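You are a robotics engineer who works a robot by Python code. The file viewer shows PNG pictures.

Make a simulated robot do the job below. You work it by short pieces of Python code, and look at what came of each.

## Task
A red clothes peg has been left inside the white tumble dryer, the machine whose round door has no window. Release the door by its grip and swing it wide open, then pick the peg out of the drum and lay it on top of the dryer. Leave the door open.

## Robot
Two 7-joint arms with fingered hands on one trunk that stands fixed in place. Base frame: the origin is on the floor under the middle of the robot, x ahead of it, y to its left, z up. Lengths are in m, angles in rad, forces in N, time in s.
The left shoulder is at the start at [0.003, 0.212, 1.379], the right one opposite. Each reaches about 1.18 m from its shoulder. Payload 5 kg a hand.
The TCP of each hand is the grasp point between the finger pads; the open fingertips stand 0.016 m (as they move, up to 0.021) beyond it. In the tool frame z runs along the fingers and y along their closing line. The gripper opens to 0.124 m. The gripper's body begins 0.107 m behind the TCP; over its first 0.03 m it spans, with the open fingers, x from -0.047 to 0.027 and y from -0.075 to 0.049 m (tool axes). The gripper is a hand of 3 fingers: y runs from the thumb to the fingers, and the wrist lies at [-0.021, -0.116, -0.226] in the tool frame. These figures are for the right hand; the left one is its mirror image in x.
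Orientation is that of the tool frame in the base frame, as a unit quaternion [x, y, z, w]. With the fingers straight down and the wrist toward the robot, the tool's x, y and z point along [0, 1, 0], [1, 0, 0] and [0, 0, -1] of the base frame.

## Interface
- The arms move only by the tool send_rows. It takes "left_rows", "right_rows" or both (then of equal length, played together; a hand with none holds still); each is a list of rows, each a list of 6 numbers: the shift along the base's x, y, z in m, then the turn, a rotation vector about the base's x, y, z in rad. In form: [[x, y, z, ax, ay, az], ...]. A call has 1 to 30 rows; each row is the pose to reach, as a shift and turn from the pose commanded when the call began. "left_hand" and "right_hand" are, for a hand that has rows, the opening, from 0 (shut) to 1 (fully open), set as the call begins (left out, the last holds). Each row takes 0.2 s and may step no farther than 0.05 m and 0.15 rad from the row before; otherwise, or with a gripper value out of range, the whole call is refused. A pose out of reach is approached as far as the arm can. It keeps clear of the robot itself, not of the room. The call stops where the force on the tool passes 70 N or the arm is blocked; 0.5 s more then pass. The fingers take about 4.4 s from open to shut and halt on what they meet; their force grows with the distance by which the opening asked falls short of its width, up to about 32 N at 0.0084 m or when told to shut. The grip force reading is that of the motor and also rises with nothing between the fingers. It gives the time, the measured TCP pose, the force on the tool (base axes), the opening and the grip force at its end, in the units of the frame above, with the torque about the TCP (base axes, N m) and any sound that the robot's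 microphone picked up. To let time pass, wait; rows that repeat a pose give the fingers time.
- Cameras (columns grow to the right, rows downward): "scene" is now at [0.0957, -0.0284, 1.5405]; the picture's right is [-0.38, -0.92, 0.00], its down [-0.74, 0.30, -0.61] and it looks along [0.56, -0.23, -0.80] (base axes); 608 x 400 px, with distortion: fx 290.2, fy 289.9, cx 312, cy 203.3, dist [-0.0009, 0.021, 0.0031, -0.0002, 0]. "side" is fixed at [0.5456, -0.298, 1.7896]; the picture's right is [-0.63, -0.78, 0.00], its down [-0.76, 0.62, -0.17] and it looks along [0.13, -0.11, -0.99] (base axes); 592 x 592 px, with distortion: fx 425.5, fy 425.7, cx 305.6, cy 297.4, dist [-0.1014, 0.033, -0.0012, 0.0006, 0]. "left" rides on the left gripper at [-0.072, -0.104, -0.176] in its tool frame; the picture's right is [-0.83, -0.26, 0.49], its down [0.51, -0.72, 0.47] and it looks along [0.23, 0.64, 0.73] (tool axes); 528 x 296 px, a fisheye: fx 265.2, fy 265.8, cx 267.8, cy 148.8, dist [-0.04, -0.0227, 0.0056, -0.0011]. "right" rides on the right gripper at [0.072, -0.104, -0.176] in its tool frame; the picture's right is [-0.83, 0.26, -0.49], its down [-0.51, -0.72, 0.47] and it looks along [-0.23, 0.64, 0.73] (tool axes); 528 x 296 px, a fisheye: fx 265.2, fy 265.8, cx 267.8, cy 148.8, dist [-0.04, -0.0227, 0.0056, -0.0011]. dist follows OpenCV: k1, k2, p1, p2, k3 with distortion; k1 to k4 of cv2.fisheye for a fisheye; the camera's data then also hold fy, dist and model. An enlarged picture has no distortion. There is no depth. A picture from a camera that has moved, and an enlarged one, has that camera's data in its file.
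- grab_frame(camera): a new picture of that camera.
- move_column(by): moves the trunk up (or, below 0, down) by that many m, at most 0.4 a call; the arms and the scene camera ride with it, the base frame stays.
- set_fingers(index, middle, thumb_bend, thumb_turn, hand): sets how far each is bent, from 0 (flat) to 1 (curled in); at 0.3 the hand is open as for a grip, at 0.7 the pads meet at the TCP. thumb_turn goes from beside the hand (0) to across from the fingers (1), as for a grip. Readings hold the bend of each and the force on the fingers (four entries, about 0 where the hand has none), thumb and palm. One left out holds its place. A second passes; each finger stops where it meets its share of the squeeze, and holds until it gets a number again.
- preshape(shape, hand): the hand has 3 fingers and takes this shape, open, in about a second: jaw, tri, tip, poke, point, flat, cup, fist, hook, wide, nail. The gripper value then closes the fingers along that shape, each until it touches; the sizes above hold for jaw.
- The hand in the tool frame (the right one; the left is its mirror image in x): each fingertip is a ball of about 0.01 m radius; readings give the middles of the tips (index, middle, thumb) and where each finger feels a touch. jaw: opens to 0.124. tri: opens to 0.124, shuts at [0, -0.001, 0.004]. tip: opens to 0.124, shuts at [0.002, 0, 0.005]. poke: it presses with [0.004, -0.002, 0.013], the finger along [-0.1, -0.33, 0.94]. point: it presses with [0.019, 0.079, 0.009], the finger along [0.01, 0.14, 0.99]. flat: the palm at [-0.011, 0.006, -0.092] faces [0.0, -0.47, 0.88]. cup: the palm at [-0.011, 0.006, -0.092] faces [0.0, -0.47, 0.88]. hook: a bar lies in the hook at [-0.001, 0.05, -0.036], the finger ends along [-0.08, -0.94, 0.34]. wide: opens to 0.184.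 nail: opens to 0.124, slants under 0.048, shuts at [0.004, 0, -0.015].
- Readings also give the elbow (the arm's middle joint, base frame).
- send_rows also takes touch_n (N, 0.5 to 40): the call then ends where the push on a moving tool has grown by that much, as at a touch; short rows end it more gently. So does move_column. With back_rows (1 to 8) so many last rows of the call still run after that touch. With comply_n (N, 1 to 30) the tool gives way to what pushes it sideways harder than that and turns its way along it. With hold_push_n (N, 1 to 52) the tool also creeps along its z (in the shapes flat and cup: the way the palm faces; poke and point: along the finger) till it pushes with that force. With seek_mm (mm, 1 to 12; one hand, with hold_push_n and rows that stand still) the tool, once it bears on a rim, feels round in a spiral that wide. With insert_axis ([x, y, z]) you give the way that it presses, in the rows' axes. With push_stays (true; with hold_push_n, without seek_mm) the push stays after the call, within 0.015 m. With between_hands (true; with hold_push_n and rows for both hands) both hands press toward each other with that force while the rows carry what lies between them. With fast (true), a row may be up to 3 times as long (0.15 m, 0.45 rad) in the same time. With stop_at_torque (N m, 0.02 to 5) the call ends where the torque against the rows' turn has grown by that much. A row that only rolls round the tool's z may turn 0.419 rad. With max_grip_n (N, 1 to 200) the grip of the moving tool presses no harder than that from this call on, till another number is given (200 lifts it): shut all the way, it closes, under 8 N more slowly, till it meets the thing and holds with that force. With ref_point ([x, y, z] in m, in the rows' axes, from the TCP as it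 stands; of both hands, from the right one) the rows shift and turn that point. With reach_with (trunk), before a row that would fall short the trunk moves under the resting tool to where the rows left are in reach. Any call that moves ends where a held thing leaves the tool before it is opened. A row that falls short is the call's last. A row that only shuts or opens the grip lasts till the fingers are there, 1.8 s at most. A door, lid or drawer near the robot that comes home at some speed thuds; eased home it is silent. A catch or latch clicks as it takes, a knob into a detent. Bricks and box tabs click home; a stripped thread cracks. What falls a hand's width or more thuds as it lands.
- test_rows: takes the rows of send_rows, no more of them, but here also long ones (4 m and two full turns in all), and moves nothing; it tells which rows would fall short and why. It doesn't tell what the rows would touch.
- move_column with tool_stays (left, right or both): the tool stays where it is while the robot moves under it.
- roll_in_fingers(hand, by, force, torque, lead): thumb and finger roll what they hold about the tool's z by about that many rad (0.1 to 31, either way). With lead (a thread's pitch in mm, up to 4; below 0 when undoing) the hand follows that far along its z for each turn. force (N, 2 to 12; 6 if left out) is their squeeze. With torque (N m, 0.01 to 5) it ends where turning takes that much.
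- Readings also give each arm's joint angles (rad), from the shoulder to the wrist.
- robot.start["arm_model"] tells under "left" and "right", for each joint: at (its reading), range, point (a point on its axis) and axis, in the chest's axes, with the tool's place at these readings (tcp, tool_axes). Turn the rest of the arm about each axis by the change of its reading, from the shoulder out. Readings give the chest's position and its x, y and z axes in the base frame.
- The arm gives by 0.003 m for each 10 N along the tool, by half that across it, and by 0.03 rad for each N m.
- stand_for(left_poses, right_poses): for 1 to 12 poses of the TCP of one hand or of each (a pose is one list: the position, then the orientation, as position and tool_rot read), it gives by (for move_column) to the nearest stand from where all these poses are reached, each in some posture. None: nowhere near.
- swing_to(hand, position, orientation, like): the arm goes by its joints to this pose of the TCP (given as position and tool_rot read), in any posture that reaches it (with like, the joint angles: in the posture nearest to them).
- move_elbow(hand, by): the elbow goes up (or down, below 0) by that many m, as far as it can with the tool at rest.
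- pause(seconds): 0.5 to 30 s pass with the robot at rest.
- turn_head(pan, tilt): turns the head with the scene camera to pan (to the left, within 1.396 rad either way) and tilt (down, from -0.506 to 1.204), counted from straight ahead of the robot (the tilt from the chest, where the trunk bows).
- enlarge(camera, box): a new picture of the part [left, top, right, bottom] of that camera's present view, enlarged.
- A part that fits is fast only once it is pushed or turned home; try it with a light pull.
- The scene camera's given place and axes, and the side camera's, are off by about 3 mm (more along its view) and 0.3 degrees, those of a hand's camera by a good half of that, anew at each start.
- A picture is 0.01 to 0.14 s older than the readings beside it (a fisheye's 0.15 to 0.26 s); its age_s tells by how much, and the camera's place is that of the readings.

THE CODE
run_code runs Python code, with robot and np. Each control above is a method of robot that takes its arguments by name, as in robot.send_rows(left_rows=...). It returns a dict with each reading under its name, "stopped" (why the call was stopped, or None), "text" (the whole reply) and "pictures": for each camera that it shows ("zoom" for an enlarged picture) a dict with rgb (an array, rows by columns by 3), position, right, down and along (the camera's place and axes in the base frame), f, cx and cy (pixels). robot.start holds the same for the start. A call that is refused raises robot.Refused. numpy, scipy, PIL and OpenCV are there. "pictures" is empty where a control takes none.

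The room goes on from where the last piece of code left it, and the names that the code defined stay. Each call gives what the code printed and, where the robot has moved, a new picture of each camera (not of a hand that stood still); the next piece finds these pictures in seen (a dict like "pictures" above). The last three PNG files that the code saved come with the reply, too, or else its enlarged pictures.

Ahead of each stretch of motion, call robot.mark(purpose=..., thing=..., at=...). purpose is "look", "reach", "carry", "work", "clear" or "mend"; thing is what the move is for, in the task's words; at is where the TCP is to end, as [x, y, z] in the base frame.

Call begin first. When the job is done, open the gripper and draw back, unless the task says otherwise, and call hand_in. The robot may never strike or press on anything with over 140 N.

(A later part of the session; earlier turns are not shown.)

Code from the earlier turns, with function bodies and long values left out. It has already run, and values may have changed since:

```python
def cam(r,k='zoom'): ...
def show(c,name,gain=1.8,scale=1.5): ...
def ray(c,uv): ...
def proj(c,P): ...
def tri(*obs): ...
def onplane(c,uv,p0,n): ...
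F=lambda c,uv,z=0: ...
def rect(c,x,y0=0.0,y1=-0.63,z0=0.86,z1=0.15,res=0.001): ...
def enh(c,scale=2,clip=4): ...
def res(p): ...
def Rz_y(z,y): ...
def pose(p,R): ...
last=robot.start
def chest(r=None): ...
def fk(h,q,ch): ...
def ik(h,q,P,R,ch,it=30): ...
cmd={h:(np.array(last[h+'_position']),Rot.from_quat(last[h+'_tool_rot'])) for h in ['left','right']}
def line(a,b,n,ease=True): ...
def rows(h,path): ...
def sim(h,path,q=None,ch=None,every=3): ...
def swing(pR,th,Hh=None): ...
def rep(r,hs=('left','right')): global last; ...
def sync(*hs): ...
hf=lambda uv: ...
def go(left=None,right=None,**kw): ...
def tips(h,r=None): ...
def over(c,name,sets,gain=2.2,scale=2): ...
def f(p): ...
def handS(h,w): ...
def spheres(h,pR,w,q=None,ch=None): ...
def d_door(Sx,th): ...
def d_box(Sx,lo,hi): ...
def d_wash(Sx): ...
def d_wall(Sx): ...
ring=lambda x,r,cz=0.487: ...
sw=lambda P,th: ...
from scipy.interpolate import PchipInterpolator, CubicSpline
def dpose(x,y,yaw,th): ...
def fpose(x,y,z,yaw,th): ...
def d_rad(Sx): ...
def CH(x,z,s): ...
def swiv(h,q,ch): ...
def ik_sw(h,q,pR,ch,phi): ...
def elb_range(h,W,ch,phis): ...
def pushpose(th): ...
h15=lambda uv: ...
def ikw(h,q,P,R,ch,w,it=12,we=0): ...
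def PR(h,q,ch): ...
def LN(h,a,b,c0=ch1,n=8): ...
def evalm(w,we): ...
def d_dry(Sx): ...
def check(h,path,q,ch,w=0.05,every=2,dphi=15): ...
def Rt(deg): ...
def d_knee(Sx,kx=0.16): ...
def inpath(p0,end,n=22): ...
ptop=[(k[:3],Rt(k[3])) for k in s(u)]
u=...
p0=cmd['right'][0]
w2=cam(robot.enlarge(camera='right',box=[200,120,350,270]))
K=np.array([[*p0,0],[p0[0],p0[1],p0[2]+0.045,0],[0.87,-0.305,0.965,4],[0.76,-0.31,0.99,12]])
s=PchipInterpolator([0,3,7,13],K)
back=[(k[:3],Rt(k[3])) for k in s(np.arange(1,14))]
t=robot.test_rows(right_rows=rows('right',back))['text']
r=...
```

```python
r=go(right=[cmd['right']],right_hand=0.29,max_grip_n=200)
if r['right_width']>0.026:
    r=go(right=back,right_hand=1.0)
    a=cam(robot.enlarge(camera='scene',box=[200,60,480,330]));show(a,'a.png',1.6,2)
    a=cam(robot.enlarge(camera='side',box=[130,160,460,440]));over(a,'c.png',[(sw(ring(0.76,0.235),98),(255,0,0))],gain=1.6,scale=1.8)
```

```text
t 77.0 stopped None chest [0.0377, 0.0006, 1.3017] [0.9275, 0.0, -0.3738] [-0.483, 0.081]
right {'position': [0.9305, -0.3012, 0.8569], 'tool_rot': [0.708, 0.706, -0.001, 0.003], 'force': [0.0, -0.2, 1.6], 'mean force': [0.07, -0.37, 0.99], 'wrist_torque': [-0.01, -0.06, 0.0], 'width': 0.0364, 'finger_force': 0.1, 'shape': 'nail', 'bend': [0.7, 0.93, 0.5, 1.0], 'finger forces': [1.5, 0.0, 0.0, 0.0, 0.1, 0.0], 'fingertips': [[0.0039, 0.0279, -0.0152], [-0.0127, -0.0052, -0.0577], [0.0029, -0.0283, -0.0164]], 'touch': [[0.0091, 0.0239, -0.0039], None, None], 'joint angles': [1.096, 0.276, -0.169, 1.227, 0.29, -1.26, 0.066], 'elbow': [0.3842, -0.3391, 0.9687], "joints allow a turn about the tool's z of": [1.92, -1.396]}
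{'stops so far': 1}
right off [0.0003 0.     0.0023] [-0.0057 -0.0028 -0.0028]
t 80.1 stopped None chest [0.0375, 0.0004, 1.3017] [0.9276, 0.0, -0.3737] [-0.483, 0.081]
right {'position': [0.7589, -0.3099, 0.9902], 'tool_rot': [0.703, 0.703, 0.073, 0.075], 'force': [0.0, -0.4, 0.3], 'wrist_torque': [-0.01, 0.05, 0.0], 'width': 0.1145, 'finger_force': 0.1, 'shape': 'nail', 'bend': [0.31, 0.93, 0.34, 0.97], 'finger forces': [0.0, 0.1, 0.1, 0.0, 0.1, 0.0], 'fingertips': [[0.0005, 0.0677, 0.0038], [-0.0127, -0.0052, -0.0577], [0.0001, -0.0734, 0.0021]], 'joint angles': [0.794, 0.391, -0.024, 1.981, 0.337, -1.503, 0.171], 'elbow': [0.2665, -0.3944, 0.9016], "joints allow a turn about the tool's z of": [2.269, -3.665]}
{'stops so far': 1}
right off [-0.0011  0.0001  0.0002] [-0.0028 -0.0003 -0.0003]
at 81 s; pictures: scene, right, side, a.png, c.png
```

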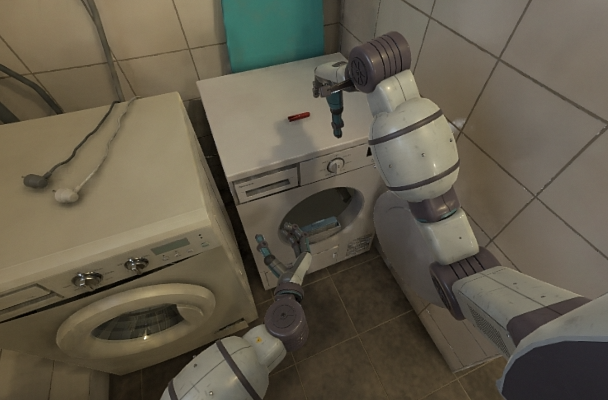

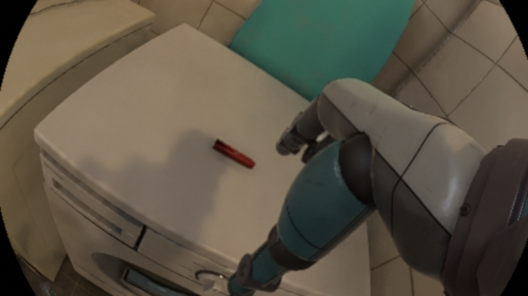

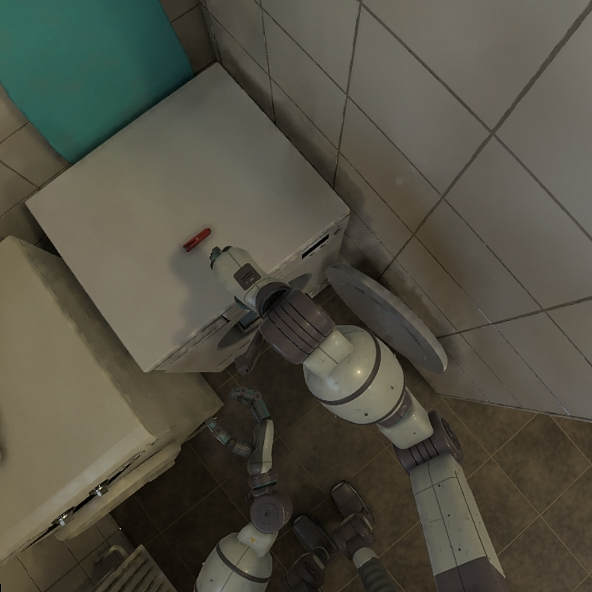

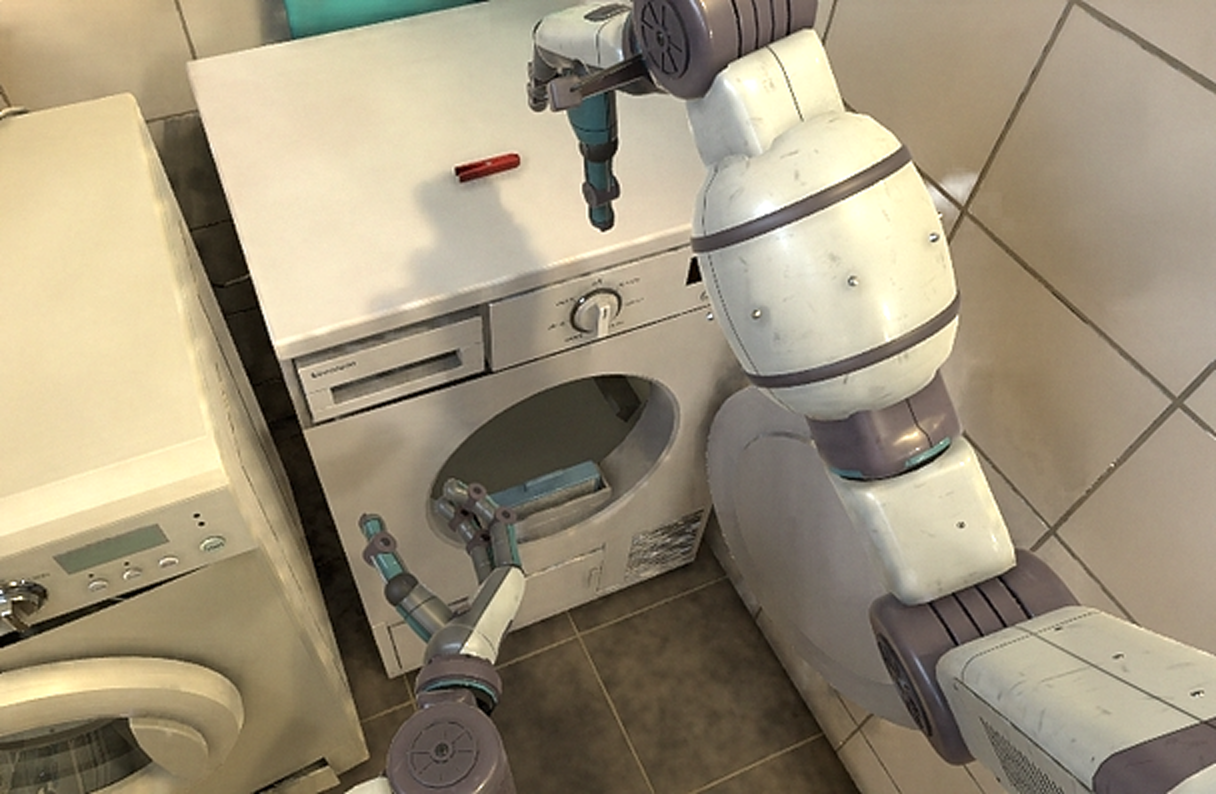

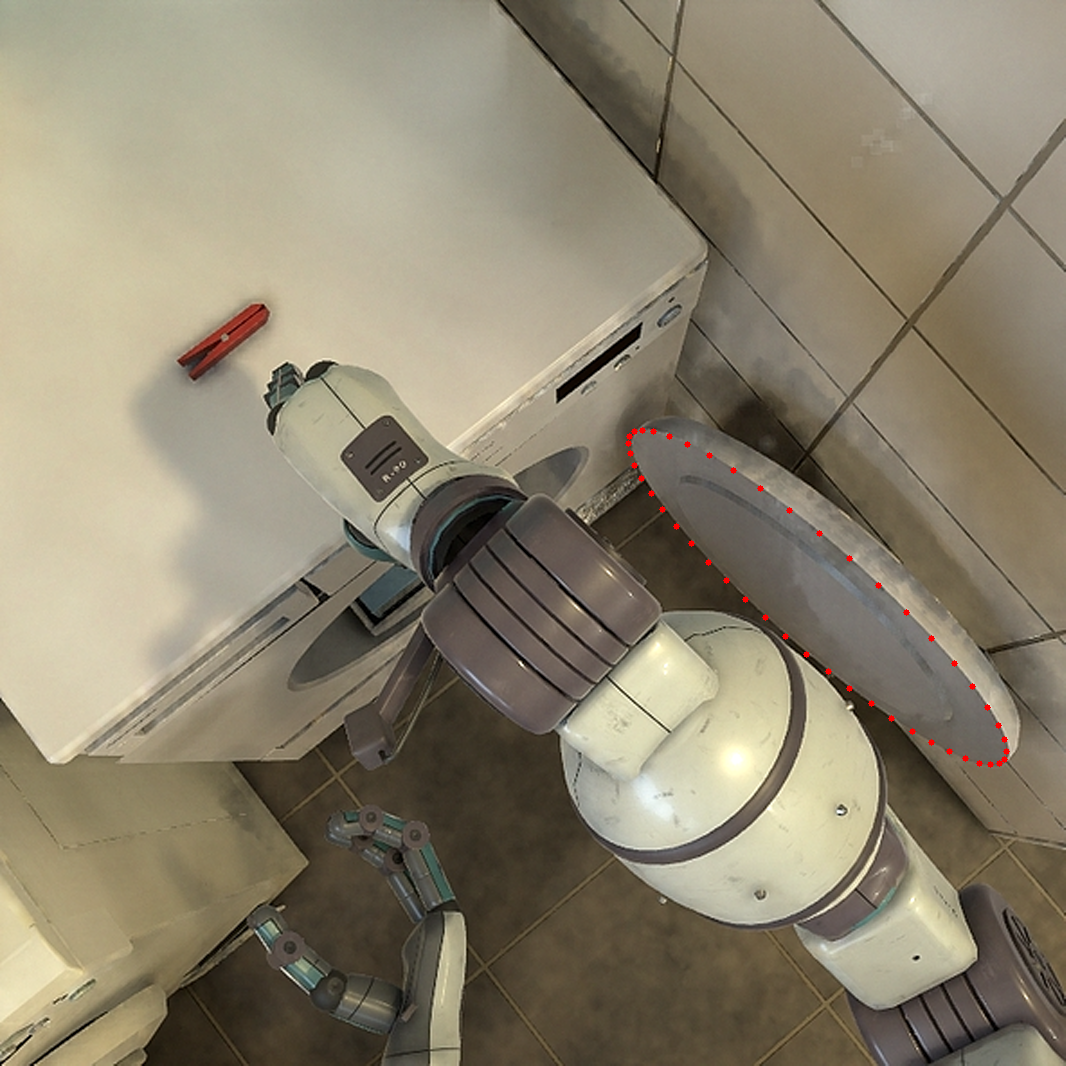

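Request:
hand_in()

```text
Handed in.
```

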